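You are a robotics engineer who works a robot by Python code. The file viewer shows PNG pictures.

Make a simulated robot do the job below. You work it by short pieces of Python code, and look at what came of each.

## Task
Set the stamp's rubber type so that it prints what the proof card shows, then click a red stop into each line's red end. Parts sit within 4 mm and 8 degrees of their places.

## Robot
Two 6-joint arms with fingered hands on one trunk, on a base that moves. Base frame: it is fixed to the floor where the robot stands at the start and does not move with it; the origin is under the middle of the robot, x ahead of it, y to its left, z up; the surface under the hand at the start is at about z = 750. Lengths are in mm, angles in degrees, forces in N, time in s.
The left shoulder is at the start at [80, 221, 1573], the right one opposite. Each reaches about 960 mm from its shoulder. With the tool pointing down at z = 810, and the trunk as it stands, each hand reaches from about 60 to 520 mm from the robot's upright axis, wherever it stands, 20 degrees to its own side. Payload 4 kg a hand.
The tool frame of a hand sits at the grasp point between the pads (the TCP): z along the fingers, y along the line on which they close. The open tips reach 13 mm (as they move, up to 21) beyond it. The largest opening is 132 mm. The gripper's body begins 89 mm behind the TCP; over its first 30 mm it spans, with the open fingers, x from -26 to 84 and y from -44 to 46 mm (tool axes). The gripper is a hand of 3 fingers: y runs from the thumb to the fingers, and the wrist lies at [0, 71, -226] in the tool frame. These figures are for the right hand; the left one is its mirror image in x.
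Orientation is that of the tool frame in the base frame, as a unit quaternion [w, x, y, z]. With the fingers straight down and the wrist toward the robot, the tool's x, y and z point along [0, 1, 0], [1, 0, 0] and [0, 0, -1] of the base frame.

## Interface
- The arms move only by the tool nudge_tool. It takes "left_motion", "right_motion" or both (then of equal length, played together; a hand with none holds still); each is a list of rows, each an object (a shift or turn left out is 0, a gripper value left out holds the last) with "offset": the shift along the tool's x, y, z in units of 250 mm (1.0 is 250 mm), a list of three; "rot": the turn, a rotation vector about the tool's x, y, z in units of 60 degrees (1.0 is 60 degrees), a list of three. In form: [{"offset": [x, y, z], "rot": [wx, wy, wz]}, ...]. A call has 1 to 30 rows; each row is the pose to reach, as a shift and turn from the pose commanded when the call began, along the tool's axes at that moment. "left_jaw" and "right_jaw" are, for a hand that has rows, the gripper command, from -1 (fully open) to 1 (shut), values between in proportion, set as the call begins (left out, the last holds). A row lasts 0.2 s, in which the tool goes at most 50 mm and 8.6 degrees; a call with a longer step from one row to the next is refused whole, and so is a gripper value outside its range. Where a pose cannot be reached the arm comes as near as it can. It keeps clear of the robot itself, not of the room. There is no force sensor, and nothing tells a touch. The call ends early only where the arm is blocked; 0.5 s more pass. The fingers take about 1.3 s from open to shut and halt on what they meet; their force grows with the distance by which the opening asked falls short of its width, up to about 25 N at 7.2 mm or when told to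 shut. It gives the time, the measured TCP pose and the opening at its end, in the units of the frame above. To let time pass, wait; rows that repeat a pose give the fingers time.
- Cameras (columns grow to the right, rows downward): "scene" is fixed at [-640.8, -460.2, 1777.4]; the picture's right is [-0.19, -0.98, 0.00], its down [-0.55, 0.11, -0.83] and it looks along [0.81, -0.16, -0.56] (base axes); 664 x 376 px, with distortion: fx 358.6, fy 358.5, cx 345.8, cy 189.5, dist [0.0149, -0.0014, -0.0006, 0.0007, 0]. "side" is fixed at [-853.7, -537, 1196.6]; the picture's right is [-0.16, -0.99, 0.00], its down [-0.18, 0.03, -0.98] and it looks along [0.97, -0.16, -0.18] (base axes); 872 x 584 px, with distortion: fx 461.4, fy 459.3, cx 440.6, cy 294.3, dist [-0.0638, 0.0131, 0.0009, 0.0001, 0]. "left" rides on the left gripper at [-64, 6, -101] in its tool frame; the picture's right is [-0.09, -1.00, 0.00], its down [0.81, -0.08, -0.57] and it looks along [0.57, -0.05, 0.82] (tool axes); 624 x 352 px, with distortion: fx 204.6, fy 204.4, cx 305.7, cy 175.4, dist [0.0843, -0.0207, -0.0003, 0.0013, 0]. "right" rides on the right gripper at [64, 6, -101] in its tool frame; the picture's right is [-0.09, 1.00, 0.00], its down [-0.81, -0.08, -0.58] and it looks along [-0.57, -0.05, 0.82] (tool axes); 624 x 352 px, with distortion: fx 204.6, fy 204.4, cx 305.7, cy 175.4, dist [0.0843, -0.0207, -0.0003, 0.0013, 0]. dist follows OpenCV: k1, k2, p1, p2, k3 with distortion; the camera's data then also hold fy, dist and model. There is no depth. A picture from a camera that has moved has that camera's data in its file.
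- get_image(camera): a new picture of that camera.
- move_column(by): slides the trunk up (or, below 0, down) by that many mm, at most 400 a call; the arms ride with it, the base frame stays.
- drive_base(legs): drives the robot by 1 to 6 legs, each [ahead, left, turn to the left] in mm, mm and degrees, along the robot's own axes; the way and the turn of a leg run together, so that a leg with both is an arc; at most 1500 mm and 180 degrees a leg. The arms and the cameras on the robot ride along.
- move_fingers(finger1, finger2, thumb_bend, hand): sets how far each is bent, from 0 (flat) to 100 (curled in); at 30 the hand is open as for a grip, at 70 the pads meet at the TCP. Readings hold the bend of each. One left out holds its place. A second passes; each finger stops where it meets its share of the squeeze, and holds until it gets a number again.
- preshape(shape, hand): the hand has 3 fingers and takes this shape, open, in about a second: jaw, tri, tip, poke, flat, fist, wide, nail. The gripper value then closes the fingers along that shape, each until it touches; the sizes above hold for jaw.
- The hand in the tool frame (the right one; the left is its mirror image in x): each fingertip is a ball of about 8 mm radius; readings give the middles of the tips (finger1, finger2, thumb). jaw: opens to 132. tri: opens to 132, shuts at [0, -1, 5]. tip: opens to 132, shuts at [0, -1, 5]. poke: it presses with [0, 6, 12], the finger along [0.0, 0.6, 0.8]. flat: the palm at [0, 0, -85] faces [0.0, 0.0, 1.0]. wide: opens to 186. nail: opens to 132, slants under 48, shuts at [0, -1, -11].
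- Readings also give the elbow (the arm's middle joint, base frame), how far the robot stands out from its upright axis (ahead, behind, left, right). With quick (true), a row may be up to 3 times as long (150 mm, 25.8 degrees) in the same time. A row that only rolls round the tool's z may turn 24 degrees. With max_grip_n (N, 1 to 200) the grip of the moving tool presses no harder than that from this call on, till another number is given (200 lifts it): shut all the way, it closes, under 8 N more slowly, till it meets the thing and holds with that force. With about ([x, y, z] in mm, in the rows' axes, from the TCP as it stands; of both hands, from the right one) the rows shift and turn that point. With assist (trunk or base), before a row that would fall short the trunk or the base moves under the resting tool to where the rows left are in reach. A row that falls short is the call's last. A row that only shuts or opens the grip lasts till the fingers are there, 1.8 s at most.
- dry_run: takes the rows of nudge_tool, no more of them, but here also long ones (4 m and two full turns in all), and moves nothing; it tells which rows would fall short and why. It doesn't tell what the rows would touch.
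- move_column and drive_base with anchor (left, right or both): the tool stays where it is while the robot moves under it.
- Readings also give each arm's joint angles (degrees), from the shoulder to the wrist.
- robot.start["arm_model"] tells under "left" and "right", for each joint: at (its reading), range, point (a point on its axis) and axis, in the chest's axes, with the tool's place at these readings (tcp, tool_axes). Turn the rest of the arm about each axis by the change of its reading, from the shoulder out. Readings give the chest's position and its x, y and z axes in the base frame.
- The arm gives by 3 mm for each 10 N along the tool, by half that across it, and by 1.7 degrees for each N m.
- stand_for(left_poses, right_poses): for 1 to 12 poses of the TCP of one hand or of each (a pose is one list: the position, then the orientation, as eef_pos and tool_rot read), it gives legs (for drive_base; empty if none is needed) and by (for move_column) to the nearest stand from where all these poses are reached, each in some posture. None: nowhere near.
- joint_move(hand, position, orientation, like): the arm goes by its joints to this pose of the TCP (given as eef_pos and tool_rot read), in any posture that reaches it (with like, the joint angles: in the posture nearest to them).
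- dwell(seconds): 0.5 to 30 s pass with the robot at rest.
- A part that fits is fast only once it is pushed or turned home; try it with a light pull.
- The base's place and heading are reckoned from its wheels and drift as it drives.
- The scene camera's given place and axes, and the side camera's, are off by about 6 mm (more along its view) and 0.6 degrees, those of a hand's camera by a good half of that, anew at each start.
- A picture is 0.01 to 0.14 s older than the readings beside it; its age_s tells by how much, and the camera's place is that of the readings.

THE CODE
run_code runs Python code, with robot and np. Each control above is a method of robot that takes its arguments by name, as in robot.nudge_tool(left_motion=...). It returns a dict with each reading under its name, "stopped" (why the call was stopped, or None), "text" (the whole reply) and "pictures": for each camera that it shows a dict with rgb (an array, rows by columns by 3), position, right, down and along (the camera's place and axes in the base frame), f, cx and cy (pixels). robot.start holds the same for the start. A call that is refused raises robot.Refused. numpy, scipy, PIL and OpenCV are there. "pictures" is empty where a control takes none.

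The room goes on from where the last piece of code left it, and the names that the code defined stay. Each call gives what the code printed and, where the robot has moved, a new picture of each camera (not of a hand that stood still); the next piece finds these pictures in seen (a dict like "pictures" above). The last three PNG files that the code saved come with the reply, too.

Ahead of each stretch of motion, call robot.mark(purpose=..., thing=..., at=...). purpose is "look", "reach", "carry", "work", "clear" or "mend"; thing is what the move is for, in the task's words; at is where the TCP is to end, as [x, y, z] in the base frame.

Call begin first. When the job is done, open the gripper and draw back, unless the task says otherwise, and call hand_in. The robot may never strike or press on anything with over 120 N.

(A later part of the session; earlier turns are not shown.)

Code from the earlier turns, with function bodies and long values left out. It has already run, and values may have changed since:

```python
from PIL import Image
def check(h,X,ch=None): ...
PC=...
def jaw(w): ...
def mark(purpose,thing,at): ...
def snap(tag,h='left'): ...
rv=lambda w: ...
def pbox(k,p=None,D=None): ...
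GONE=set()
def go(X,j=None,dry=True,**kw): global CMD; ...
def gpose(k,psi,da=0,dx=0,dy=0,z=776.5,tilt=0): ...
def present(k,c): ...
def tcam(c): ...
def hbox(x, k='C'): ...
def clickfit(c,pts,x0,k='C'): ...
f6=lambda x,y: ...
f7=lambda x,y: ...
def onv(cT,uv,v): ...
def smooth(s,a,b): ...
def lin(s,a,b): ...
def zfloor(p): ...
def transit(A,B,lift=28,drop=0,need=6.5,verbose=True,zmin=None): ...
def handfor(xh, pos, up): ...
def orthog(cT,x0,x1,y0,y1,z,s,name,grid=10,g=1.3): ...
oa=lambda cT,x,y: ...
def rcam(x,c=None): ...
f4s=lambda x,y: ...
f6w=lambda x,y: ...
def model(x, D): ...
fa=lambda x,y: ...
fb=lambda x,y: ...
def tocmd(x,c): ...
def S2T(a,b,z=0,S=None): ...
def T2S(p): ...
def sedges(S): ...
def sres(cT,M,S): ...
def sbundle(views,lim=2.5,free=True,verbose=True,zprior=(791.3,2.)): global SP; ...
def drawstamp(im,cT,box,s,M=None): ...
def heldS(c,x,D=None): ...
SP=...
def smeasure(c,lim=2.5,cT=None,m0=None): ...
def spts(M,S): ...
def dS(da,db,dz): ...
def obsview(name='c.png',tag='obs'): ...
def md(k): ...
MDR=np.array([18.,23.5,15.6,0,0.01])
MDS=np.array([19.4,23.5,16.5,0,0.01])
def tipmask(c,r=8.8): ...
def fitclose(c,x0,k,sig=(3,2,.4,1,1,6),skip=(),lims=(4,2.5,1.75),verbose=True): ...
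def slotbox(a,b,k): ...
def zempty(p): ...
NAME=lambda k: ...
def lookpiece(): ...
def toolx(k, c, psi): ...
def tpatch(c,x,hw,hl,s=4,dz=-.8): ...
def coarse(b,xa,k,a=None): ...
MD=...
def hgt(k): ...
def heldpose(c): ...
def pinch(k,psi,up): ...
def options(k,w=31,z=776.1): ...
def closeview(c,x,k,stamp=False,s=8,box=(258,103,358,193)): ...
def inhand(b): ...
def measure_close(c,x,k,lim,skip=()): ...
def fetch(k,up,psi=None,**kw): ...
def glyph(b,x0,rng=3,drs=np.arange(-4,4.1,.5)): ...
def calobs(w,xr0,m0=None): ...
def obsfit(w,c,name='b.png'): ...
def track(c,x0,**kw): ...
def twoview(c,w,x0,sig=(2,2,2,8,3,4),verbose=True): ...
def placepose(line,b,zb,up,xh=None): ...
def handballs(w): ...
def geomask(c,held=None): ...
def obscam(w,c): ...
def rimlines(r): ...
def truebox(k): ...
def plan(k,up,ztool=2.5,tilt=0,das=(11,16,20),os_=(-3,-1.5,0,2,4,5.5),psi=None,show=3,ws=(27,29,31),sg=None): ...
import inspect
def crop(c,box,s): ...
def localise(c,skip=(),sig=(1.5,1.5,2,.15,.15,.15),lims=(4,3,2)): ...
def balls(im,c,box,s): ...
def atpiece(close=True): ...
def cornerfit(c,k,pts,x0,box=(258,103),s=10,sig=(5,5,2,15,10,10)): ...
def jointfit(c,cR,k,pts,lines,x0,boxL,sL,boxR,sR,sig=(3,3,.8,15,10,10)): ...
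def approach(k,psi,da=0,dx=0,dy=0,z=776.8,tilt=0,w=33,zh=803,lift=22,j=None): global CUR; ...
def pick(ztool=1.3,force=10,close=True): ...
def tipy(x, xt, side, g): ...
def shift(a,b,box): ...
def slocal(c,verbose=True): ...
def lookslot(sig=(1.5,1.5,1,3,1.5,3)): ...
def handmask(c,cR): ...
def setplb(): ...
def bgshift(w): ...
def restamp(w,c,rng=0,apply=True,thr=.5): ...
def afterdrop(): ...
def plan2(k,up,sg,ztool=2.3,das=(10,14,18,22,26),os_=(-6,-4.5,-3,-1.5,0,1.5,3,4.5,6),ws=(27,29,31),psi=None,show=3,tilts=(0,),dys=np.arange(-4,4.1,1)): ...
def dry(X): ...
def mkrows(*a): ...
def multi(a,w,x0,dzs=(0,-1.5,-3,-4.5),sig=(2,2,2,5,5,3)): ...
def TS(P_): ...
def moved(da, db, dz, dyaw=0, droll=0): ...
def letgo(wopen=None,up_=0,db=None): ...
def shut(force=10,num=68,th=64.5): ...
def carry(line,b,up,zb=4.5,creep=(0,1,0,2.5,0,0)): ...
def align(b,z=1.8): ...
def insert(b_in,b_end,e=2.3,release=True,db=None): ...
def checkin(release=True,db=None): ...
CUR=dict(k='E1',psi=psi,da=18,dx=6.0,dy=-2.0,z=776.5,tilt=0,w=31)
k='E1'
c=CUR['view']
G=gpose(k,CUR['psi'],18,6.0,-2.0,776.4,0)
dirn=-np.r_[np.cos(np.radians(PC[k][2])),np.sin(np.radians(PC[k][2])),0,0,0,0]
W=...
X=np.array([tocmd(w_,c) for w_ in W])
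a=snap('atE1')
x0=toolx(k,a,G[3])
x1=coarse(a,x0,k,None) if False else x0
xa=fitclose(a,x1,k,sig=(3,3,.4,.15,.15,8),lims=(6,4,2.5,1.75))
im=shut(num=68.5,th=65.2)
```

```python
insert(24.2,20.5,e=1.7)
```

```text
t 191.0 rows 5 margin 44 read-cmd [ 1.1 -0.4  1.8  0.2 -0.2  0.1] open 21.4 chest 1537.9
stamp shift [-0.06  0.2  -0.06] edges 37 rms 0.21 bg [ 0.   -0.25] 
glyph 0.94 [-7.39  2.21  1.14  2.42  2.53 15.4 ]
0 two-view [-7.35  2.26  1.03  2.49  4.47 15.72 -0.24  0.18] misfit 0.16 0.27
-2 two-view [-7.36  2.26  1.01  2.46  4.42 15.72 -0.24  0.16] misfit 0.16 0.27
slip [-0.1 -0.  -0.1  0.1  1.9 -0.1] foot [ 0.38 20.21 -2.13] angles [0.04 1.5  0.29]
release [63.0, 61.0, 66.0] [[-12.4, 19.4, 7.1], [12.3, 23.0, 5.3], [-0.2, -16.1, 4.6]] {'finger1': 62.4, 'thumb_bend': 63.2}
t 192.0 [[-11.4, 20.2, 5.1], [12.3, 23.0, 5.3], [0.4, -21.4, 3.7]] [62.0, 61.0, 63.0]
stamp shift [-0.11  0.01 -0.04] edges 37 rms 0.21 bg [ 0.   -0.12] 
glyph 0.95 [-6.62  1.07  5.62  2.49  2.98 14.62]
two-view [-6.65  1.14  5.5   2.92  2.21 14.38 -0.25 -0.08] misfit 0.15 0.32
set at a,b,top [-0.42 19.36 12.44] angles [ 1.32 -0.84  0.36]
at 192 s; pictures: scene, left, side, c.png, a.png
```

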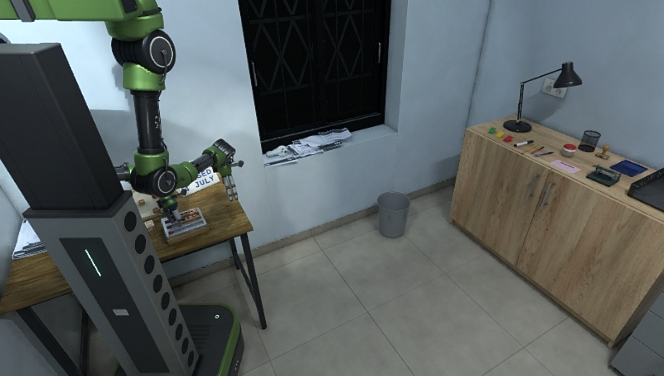

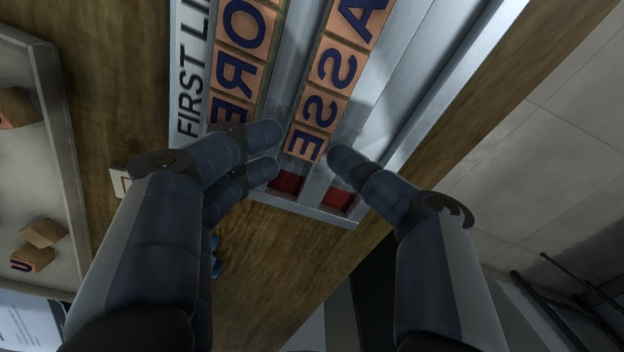

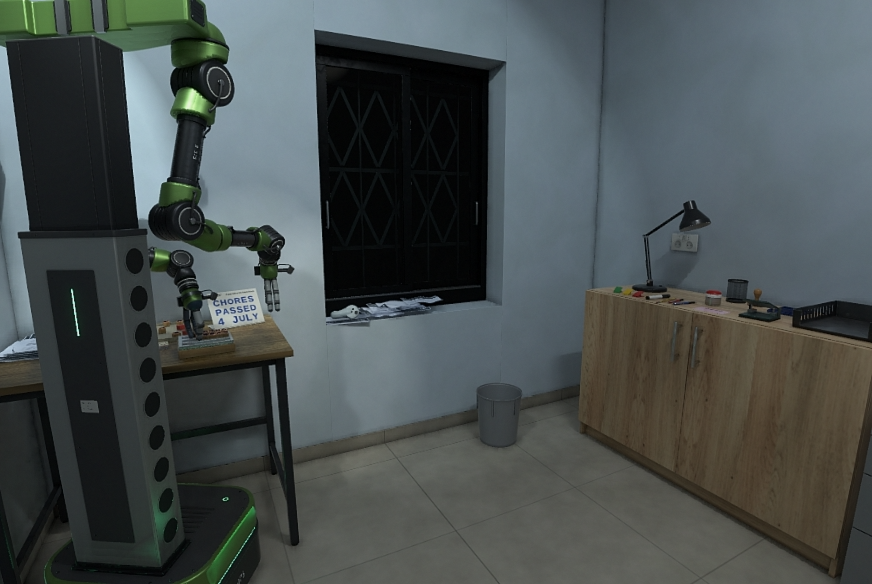

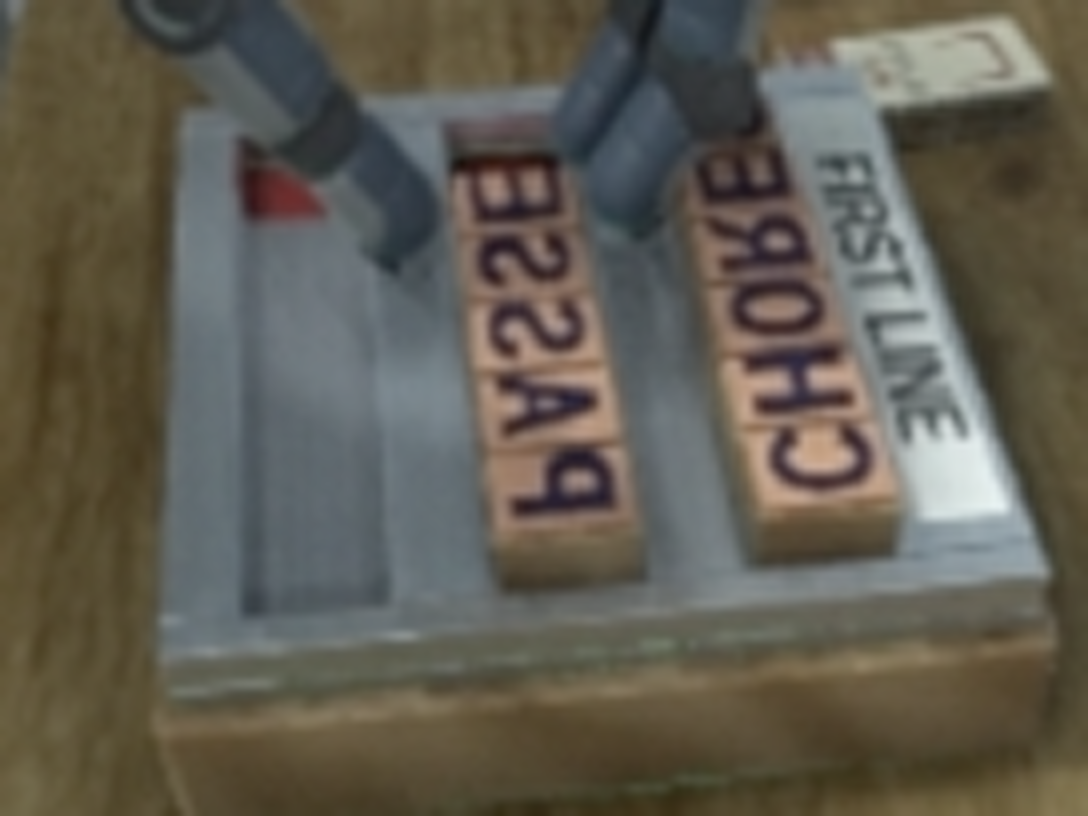

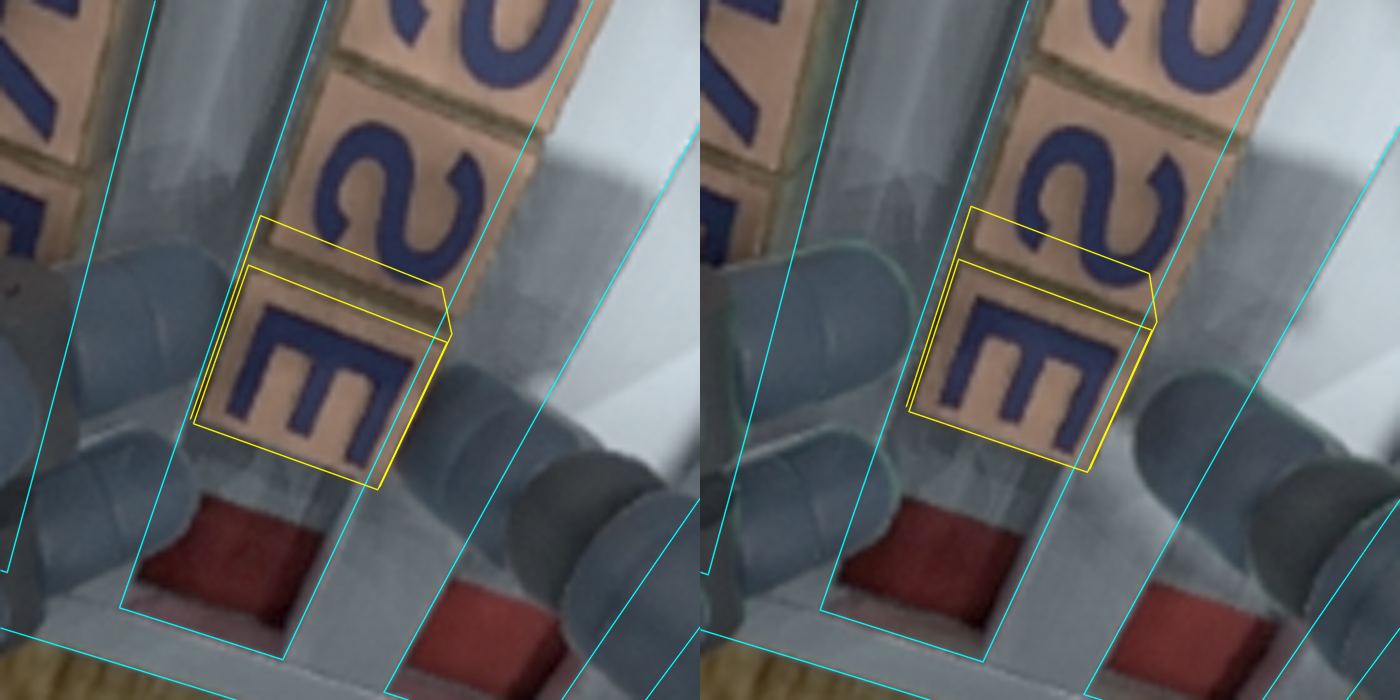

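```python
shut.__defaults__=(10,68.5,65.2)
plan2('D',-180,-1,show=2,ztool=2)
fetch('D',-180,da=-17.5,dx=-6,dy=-1.3,w=31,ztool=1.7)
```

```text
D -180 3.1 {'da': -18, 'dx': -5.9, 'dy': -2.0, 'w': 31, 'ztool': 2, 'tilt': 0} rimN swept 5.1 own 4.3 psi -77.0 margin [9.] wall 215
D -180 3.1 {'da': -18, 'dx': -5.9, 'dy': -1.0, 'w': 31, 'ztool': 2, 'tilt': 0} rimN swept 5.5 own 4.1 psi -77.0 margin [9.] wall 214
planned [ 844.9  -130.08  776.25  -76.93    0.      0.  ] ('rimN', 5.4)
transit (0, 1, 12, 0) margin 4.7 wall 214 rows 16
t 196.5 rows 16 margin 4 read-cmd [-0.  -0.   1.7  0.4  0.  -0.3] open 29.0 chest 1537.9
D moved [0.  0.3 1.2] n 13 rms 0.37 true-cmd [-0.5 -2.1  1.1] d [-0.84 -1.72 -0.62 -0.02  0.07 -0.01]
clearance ('rimN', 5.9)
t 197.9 rows 4 margin 5 read-cmd [-0.6  0.7  0.1 -0.1 -0.   0.1] open 30.6 chest 1539.0
{'U': 13, 'L': 12, 'Y': 12, 'sp': 10, 'r1': 6, 'r2': 16, 'F': 5, '7': 15, 'B': 13} d [-0.71 -1.1   0.36  0.11  0.02 -0.06] p0 [ 845.6 -127.7  775.7] true [ 844.9 -128.8  776.1] sd [0.21 0.25 0.23 0.08 0.07 0.08]
in hand [  5.57   0.13   1.33  -0.5    0.   -16.45] n 27 rms 0.18
too high by -0.2
t 199.3 [[-11.9, 23.4, 4.7], [11.8, 18.0, 6.9], [0.5, -17.1, 3.7]] [61.0, 63.0, 65.0]
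coarse 0.99 [  6.37   0.91   1.33  -0.5    0.   -19.45]
in hand [  5.91   0.78   0.72   0.84  -0.35 -18.5 ] n 24 rms 0.28
at 199 s; pictures: scene, left, side, a.png
```

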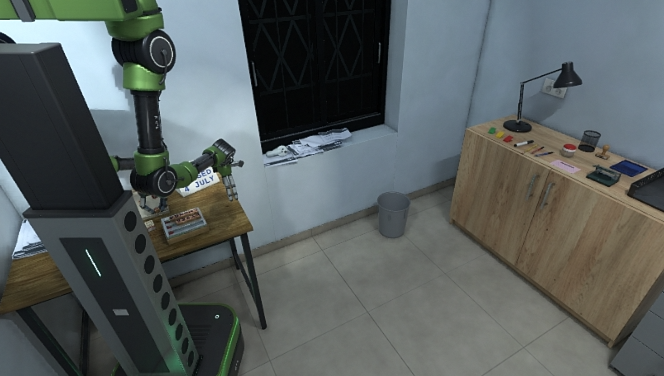

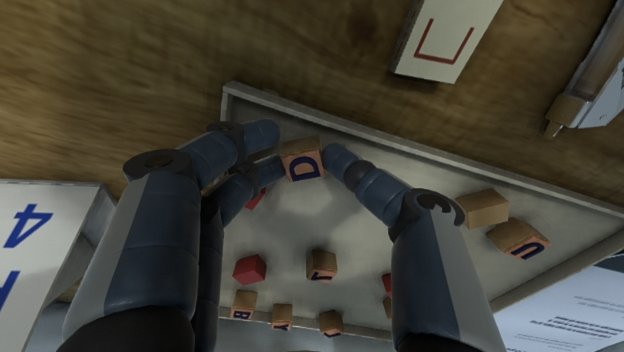

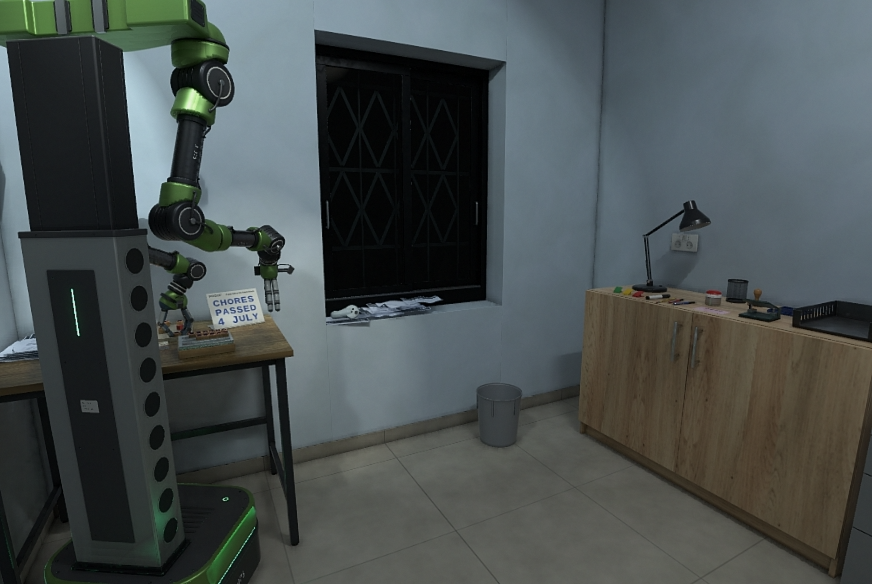

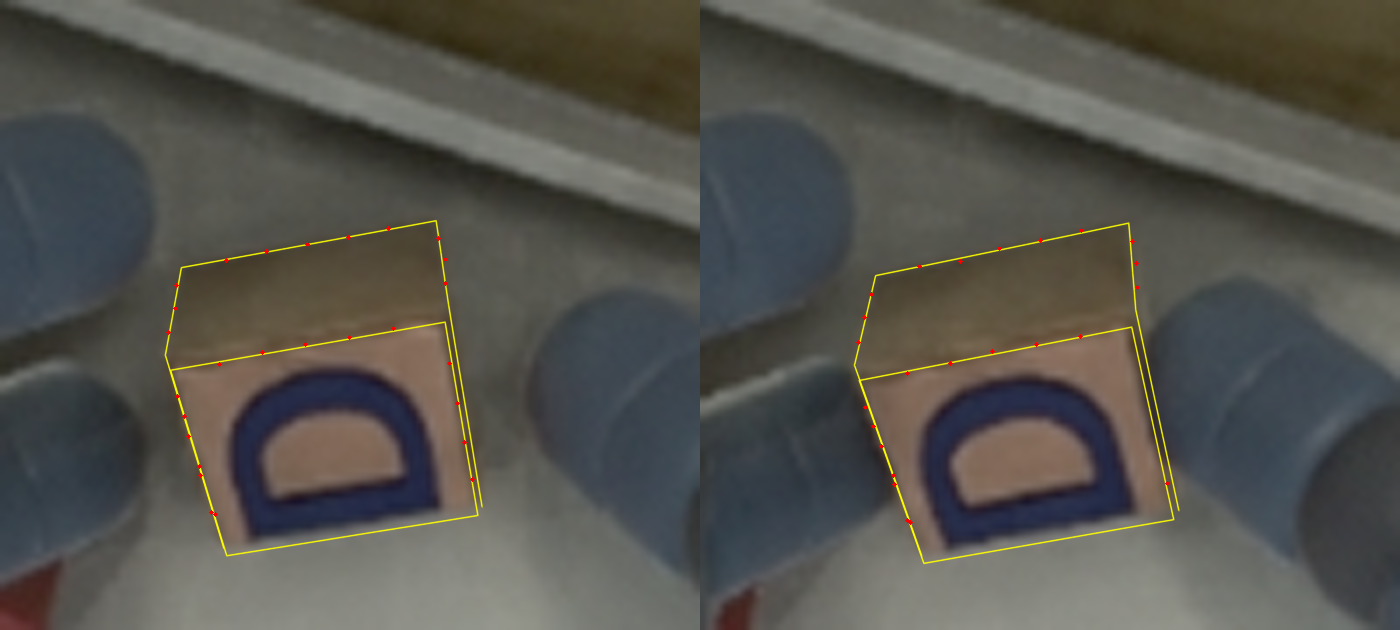

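```python
carry(2,44,-180,zb=4.5);
```

```text
transit (0, 1, 0, 0) margin 2.3 wall 212 rows 21
t 204.0 rows 21 margin 2 read-cmd [ 0.1 -0.3  1.2  0.2 -0.2 -0.2] open 25.9 chest 1537.7
stamp shift [-0.1   0.26 -0.06] edges 41 rms 0.21 bg [ 0.   -0.25] 
stamp edges 33 rms 0.43 d [ 1.18 -0.08  0.47 -0.04 -0.06 -0.2 ] sd [0.19 0.1  0.26]
glyph 0.95 [  6.33   2.52   0.77   3.34  -0.35 -18.5 ]
two-view [  6.26   2.46   0.67   5.12  -1.24 -19.45  -0.2   -0.06] misfit 0.16 0.23
foot a,b,z [ 0.11 44.88  4.53] angles [ 0.96 -0.8   1.8 ] true-cmd [ 1.73 -0.42  1.52]
[[-11.9, 23.4, 4.7], [11.6, 18.9, 7.6], [0.1, -15.6, 3.1]] [61.0, 63.0, 65.0]
at 204 s; pictures: scene, left, side, a.png, b.png
```

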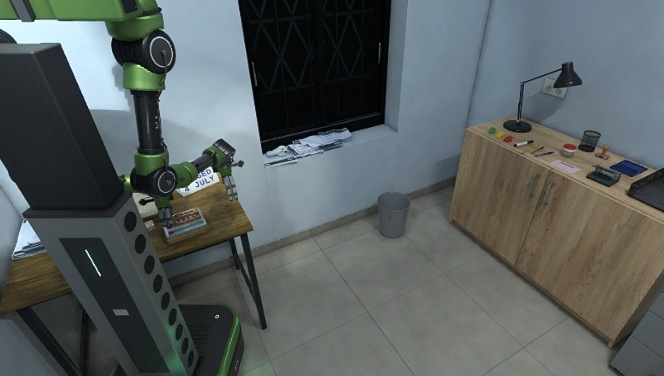

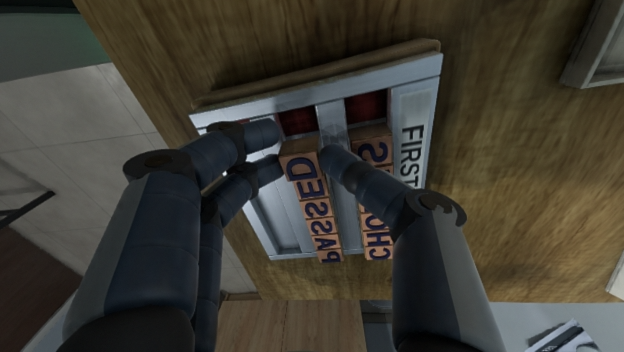

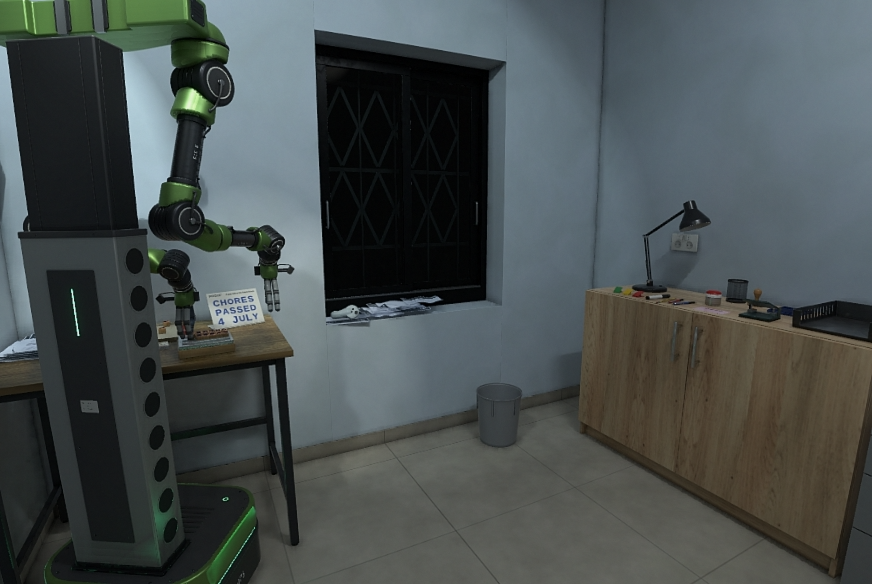

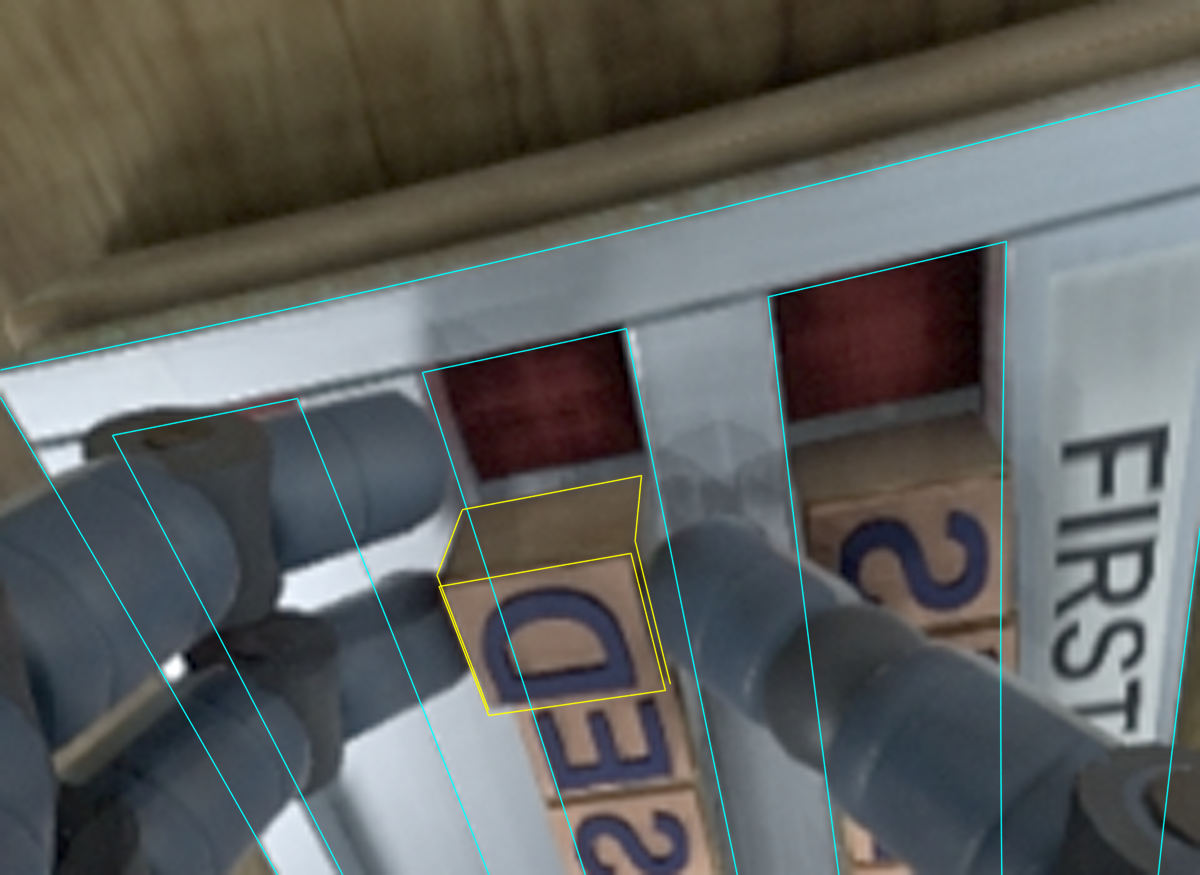

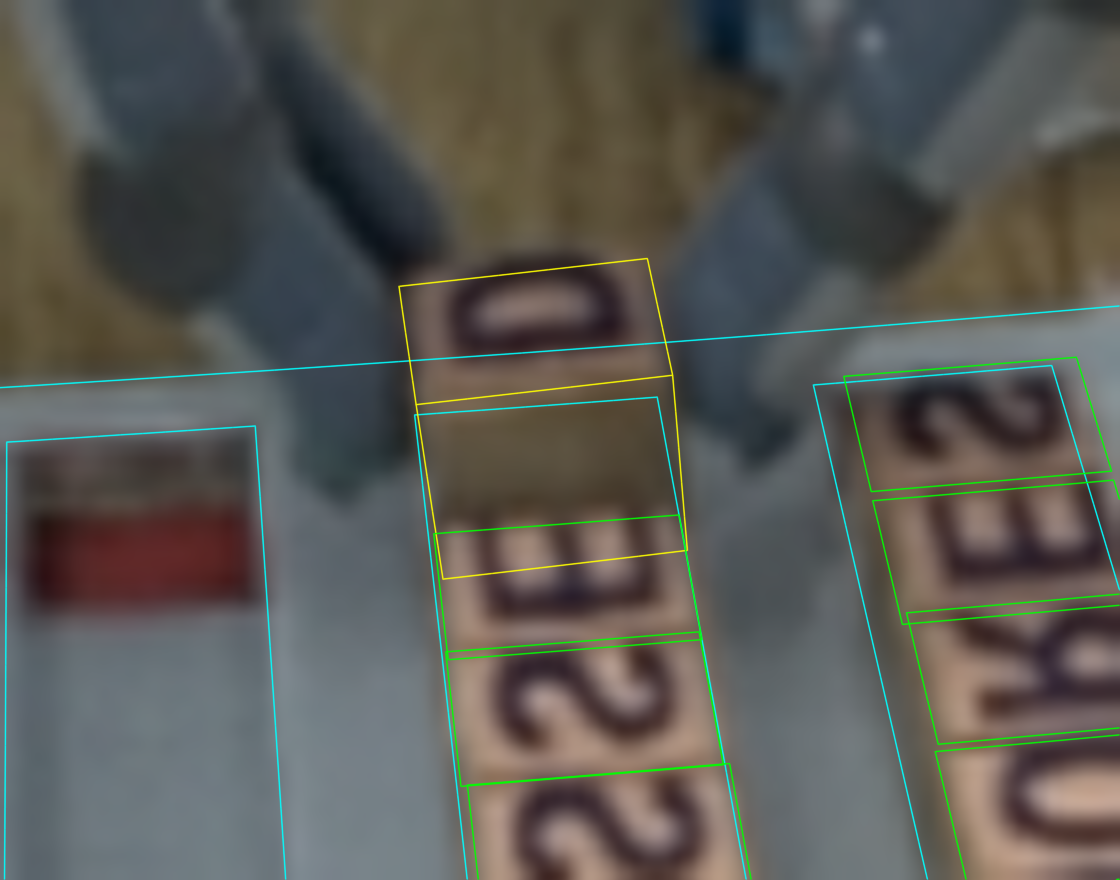

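```python
A0=.2
insert(43.5,39.8,e=1.7)
```

```text
t 205.4 rows 5 margin 37 read-cmd [0.4 0.7 1.  0.3 0.3 0.2] open 25.9 chest 1537.7
stamp shift [-0.08  0.25 -0.07] edges 40 rms 0.22 bg [ 0.   -0.25] 
glyph 0.95 [  6.26   2.47   0.67   5.12  -1.24 -18.31]
0 two-view [  6.17   2.47   0.57   5.09  -1.74 -19.02  -0.16  -0.08] misfit 0.16 0.19
-2 two-view [  4.9    2.48  -1.42   5.27  -2.18 -18.57  -1.01   0.72] misfit 0.18 0.75
slip [-0.1  0.  -0.1 -0.  -0.5  0.4] foot [-0.08 39.58 -1.64] angles [-0.5  -0.08  0.29]
release [61.0, 63.0, 65.0] [[-11.9, 23.4, 4.7], [11.6, 18.9, 7.6], [0.1, -15.6, 3.1]] {'finger2': 60.5, 'thumb_bend': 64.1}
t 206.7 [[-11.9, 23.4, 4.7], [12.6, 20.8, 8.0], [0.4, -16.5, 3.8]] [61.0, 60.0, 65.0]
stamp shift [-0.05 -0.09 -0.1 ] edges 40 rms 0.23 bg [-0.12 -0.25] 
glyph 0.96 [  5.73   2.12   5.69   4.82  -1.6  -18.69]
two-view [  5.76   2.07   5.68   4.14   0.01 -18.56  -0.11  -0.04] misfit 0.16 0.27
set at a,b,top [-0.46 39.87 12.32] angles [-0.9   1.51 -0.92]
at 207 s; pictures: scene, left, side, c.png, a.png
```

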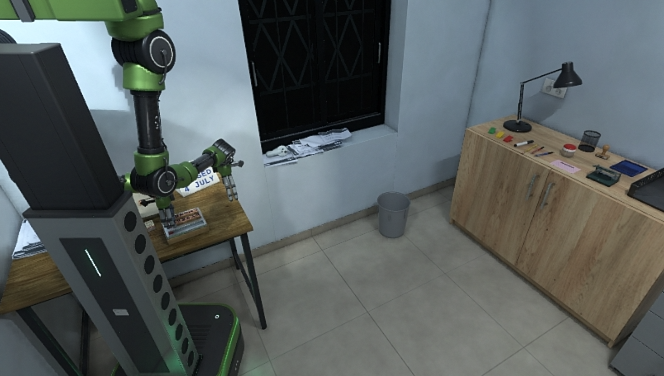

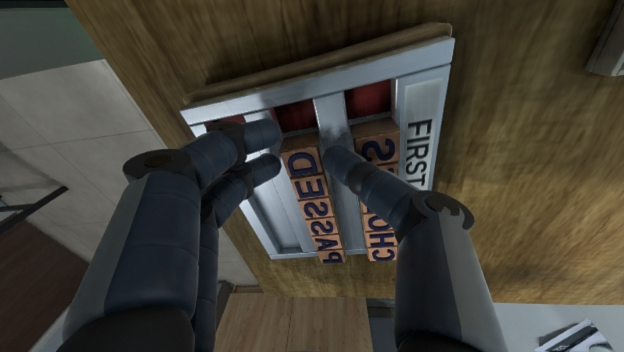

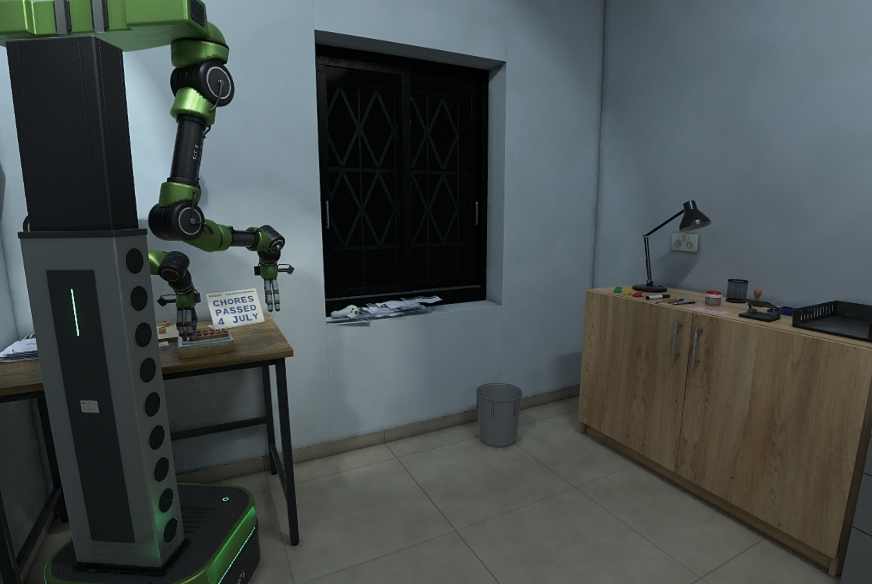

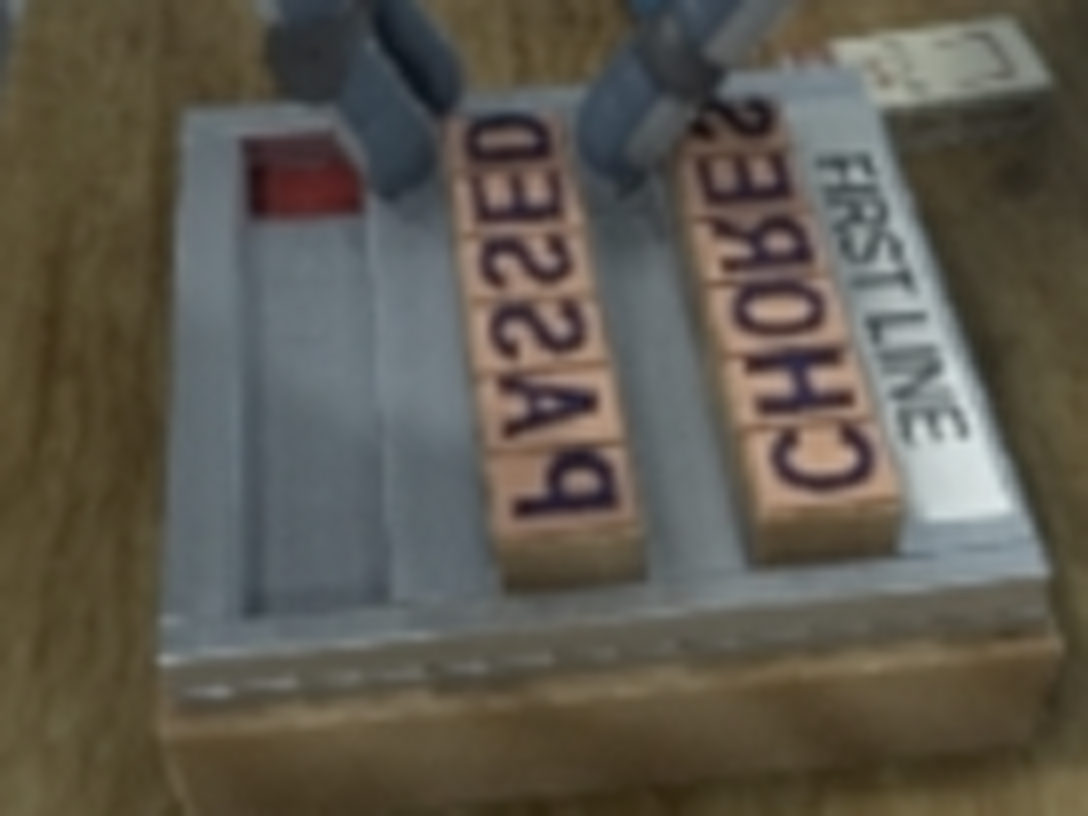

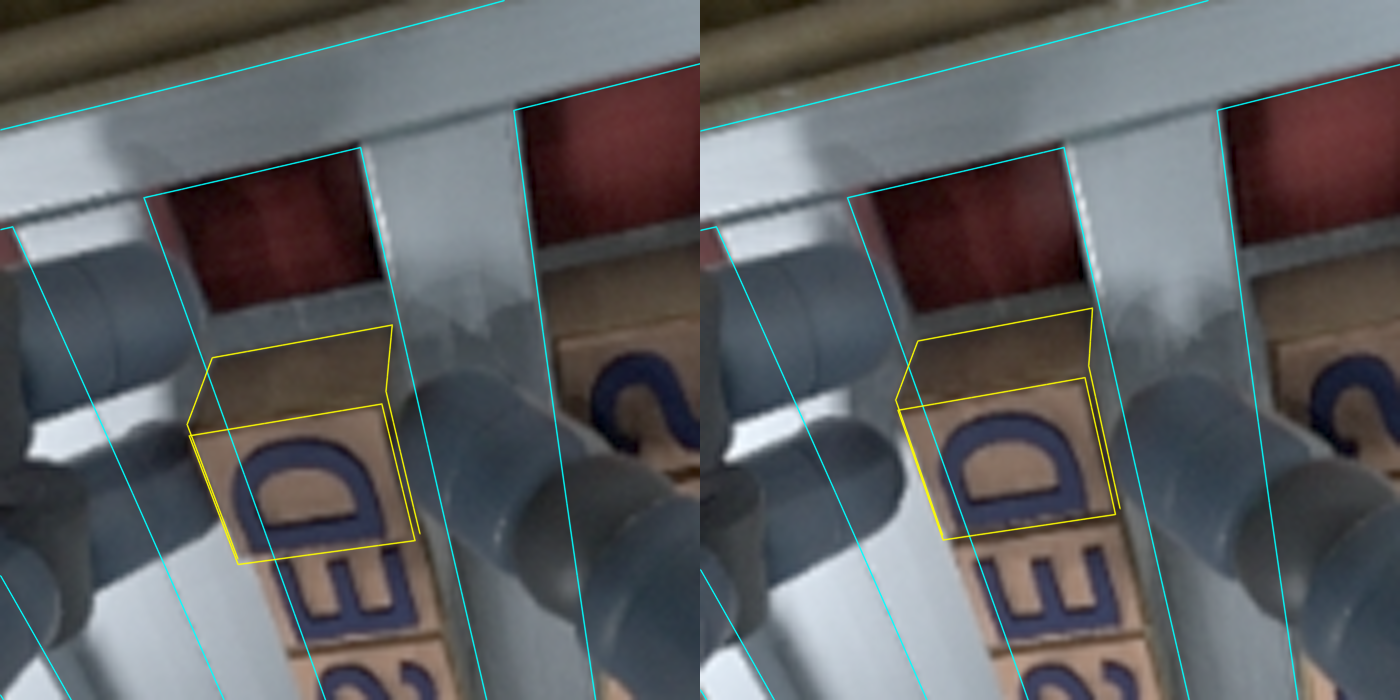

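```python
for b_ in (-60,40):
    P_=S2T(-SP['pitch'],b_,19); print(b_,[(ps,check('left',[np.r_[P_,ps,0,0]])[0].round()[0]) for ps in (-200,-160,-17,22)])
G0=set(GONE)
for k in ['4','sp','J','U','L','Y']:
    for up in (0,-180):
        for sg in ((1,) if up==0 else (-1,1)):
            plan2(k,up,sg,ztool=2 if k!='sp' else 3,show=1,os_=(-4.5,-3,0,3,4.5),das=(10,14,18,22),dys=np.arange(-4,2.1,1.5))
    GONE.add(k)
GONE.clear(); GONE.update(G0); print(MD,MDS,MDR); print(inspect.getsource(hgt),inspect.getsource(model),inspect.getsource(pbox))
```

```text
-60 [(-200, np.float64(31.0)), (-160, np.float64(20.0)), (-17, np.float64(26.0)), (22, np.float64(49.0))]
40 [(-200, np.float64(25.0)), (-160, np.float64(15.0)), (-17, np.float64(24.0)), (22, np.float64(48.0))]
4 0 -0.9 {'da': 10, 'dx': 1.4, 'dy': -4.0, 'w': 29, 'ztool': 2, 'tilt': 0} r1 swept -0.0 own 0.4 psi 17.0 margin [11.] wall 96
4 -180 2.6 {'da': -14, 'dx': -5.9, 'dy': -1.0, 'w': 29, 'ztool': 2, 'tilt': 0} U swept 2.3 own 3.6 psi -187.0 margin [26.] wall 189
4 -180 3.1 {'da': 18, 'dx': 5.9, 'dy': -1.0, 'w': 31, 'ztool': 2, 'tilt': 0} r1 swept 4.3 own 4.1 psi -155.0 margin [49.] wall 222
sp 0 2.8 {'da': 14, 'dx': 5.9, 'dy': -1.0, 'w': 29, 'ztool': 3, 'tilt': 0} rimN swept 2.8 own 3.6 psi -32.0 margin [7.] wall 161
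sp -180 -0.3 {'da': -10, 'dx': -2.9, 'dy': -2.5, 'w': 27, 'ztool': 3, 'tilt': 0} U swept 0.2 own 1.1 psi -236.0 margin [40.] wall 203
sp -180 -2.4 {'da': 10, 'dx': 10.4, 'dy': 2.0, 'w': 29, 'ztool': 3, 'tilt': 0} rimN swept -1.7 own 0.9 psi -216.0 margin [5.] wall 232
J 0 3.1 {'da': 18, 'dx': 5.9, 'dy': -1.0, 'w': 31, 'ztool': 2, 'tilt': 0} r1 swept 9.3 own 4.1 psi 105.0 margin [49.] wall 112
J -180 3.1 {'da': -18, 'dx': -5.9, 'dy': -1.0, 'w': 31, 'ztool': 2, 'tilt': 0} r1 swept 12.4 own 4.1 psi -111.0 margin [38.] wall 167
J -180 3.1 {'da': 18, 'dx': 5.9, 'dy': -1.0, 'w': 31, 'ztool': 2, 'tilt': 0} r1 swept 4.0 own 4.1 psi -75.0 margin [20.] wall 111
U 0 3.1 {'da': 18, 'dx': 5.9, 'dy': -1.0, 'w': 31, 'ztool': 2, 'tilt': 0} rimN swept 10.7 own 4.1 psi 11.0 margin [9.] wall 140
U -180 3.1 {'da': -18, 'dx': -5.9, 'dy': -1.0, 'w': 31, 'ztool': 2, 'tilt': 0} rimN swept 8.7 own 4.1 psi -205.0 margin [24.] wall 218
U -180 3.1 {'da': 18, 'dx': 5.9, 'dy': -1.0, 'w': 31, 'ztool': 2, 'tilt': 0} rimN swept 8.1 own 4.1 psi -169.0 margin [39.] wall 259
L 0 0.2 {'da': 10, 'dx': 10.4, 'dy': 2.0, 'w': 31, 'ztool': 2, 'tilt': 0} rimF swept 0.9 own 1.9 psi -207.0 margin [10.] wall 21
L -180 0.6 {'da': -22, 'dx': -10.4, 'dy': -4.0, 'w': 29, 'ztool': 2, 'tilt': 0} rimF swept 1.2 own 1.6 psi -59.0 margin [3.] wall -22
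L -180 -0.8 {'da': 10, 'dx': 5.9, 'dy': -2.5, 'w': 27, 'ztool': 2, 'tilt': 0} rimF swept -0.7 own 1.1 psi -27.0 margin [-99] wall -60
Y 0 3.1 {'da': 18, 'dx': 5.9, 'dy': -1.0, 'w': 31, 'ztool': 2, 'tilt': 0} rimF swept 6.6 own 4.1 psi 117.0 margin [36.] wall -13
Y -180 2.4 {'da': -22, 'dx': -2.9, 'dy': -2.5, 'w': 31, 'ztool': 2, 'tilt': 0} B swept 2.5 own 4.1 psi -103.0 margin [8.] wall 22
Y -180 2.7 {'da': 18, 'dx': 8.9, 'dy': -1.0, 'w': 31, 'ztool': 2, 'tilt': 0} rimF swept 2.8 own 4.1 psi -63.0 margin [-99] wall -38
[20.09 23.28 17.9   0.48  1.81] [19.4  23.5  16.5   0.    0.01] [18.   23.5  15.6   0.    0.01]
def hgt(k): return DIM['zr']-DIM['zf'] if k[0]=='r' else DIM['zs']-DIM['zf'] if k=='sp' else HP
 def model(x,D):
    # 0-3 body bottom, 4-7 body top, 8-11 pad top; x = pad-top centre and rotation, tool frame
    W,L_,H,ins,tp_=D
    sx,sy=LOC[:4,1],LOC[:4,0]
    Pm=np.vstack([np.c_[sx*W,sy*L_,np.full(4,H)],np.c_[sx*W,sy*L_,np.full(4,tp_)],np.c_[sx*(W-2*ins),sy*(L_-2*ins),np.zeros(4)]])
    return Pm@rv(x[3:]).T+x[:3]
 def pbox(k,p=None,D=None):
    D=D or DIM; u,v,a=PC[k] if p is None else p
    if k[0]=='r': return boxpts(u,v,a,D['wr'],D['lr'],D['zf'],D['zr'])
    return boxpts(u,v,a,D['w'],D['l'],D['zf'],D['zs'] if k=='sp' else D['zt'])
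at 207 s; pictures: none, as the robot has not moved
```

```python
fetch('4',-180,da=-15,dx=-6,dy=-1.0,w=29.5,ztool=2.0)
```

```text
planned [ 915.86   24.19  776.55 -188.      0.      0.  ] ('U', 2.6)
transit (0, 1, 0, 0) margin 26.5 wall 188 rows 10
t 210.4 rows 10 margin 20 read-cmd [ 0.2 -0.1 -0.3  0.1  0.   0. ] open 28.1 chest 1537.7
4 moved [-0.1  0.5  1.4] n 16 rms 0.6 true-cmd [-0.5 -1.9  0.7] d [-1.13 -1.53  0.55  0.06  0.01  0.05]
clearance ('U', 2.2)
t 211.6 rows 4 margin 22 read-cmd [-0.6  0.   1.   0.1  0.1  0. ] open 28.1 chest 1537.7
{'J': 14, 'U': 14, 'L': 13, 'Y': 8, 'r2': 16, 'r3': 9, 'F': 16, '7': 14} d [-1.28 -0.95 -0.56  0.13  0.04  0.11] p0 [916.4  25.9 777.5] true [915.1  24.9 776.9] sd [0.09 0.08 0.15 0.06 0.07 0.04]
in hand [  6.97  -0.88   3.03   0.09   0.01 -13.12] n 35 rms 0.35
too high by 0.4
t 212.8 [[-11.9, 23.4, 4.7], [13.2, 17.5, 6.7], [0.1, -17.4, 4.8]] [61.0, 63.0, 65.0]
coarse 0.98 [  8.     1.18   3.04   0.09   0.01 -14.12]
in hand [  8.08   1.03   3.21   2.11  -1.62 -16.62] n 28 rms 0.32
at 213 s; pictures: scene, left, side, a.png
```

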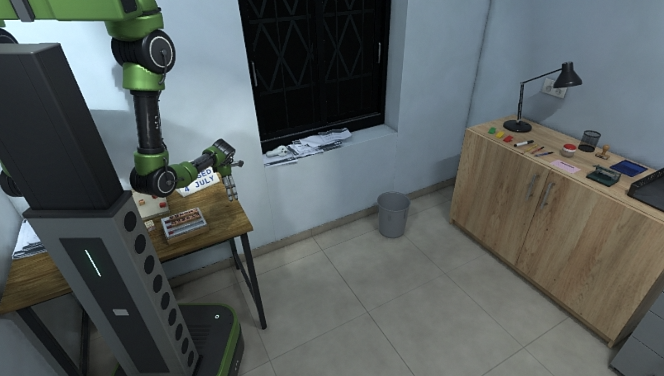

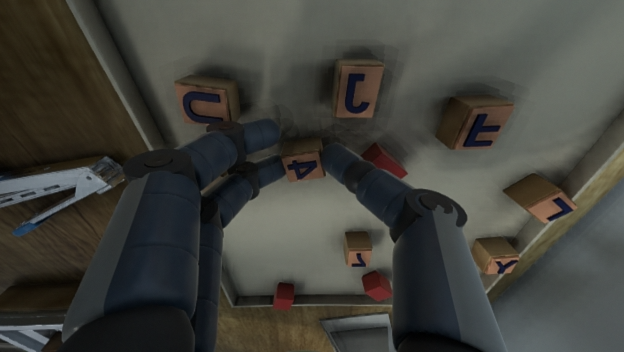

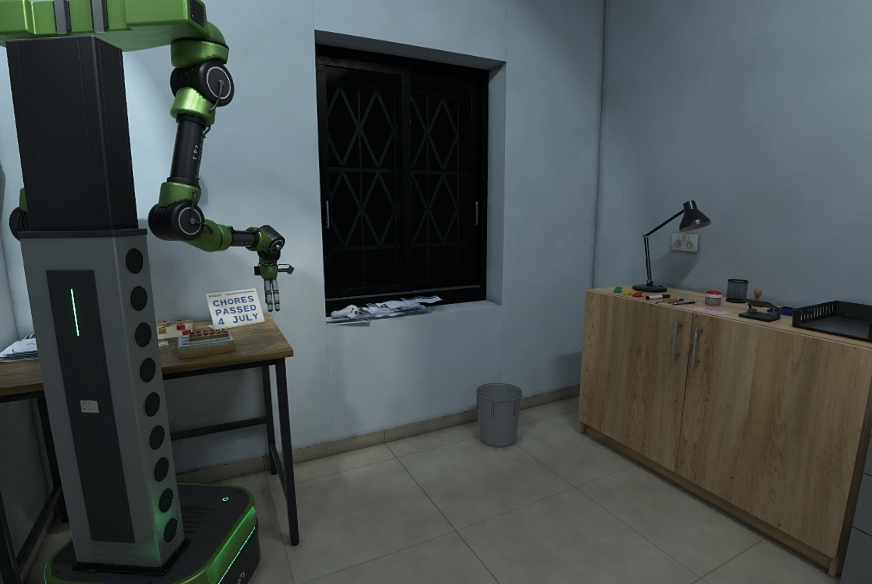

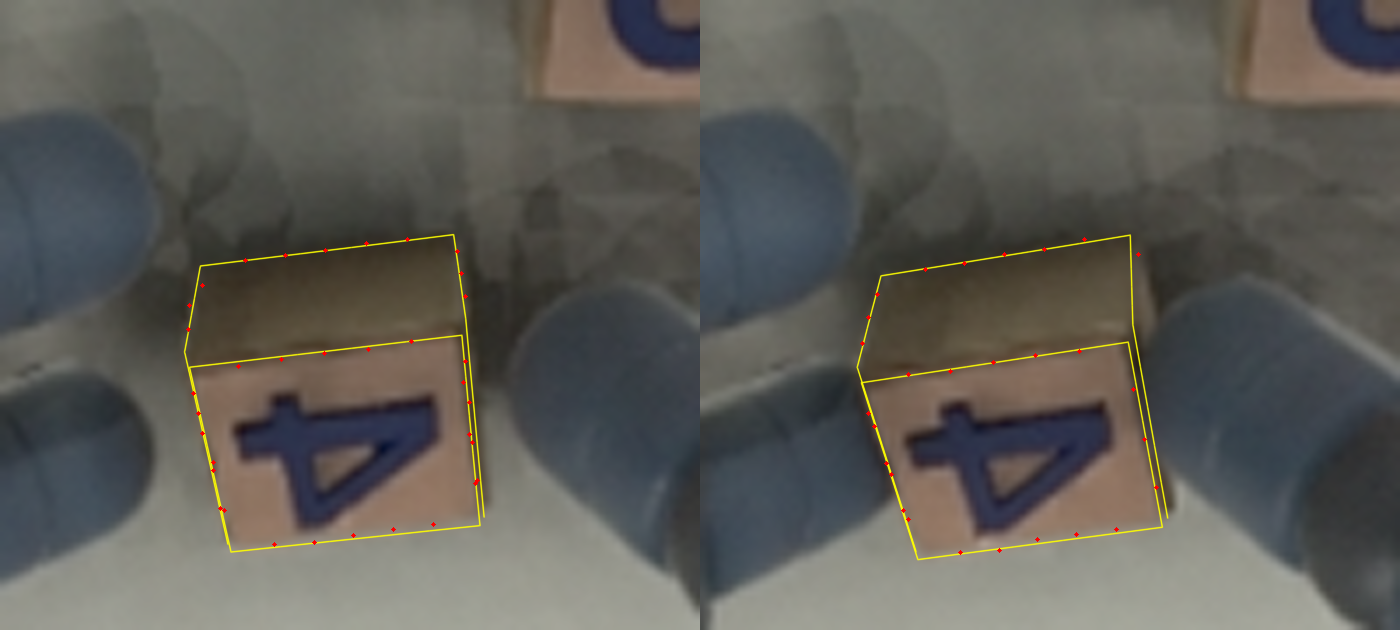

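```python
carry(3,-56,-180,zb=4.8,creep=(0,1.2,0,4,0,0));
```

```text
transit (0, 1, 0, 0) margin 30.4 wall 189 rows 15
t 216.7 rows 15 margin 24 read-cmd [ 1.3 -1.7  1.5  0.2 -0.2 -0.1] open 26.1 chest 1538.1
stamp shift [ 0.11  0.22 -0.11] edges 26 rms 0.18 bg [0. 0.] 
stamp edges 13 rms 0.18 d [ 0.87  0.04 -0.15  0.01  0.04  0.01] sd [0.18 0.9  0.26]
glyph 0.97 [  8.1    1.7    3.16   6.11  -1.62 -16.62]
two-view [  7.11   1.86   1.57   5.37  -2.09 -16.67  -0.07   0.15] misfit 0.13 0.18
foot a,b,z [  1.83 -55.87   6.58] angles [ 0.15 -0.83 -0.77] true-cmd [ 2.74 -1.71  1.81]
[[-11.9, 23.4, 4.7], [11.6, 18.9, 6.9], [-0.2, -15.1, 3.3]] [61.0, 63.0, 65.0]
at 217 s; pictures: scene, left, side, a.png, b.png
```

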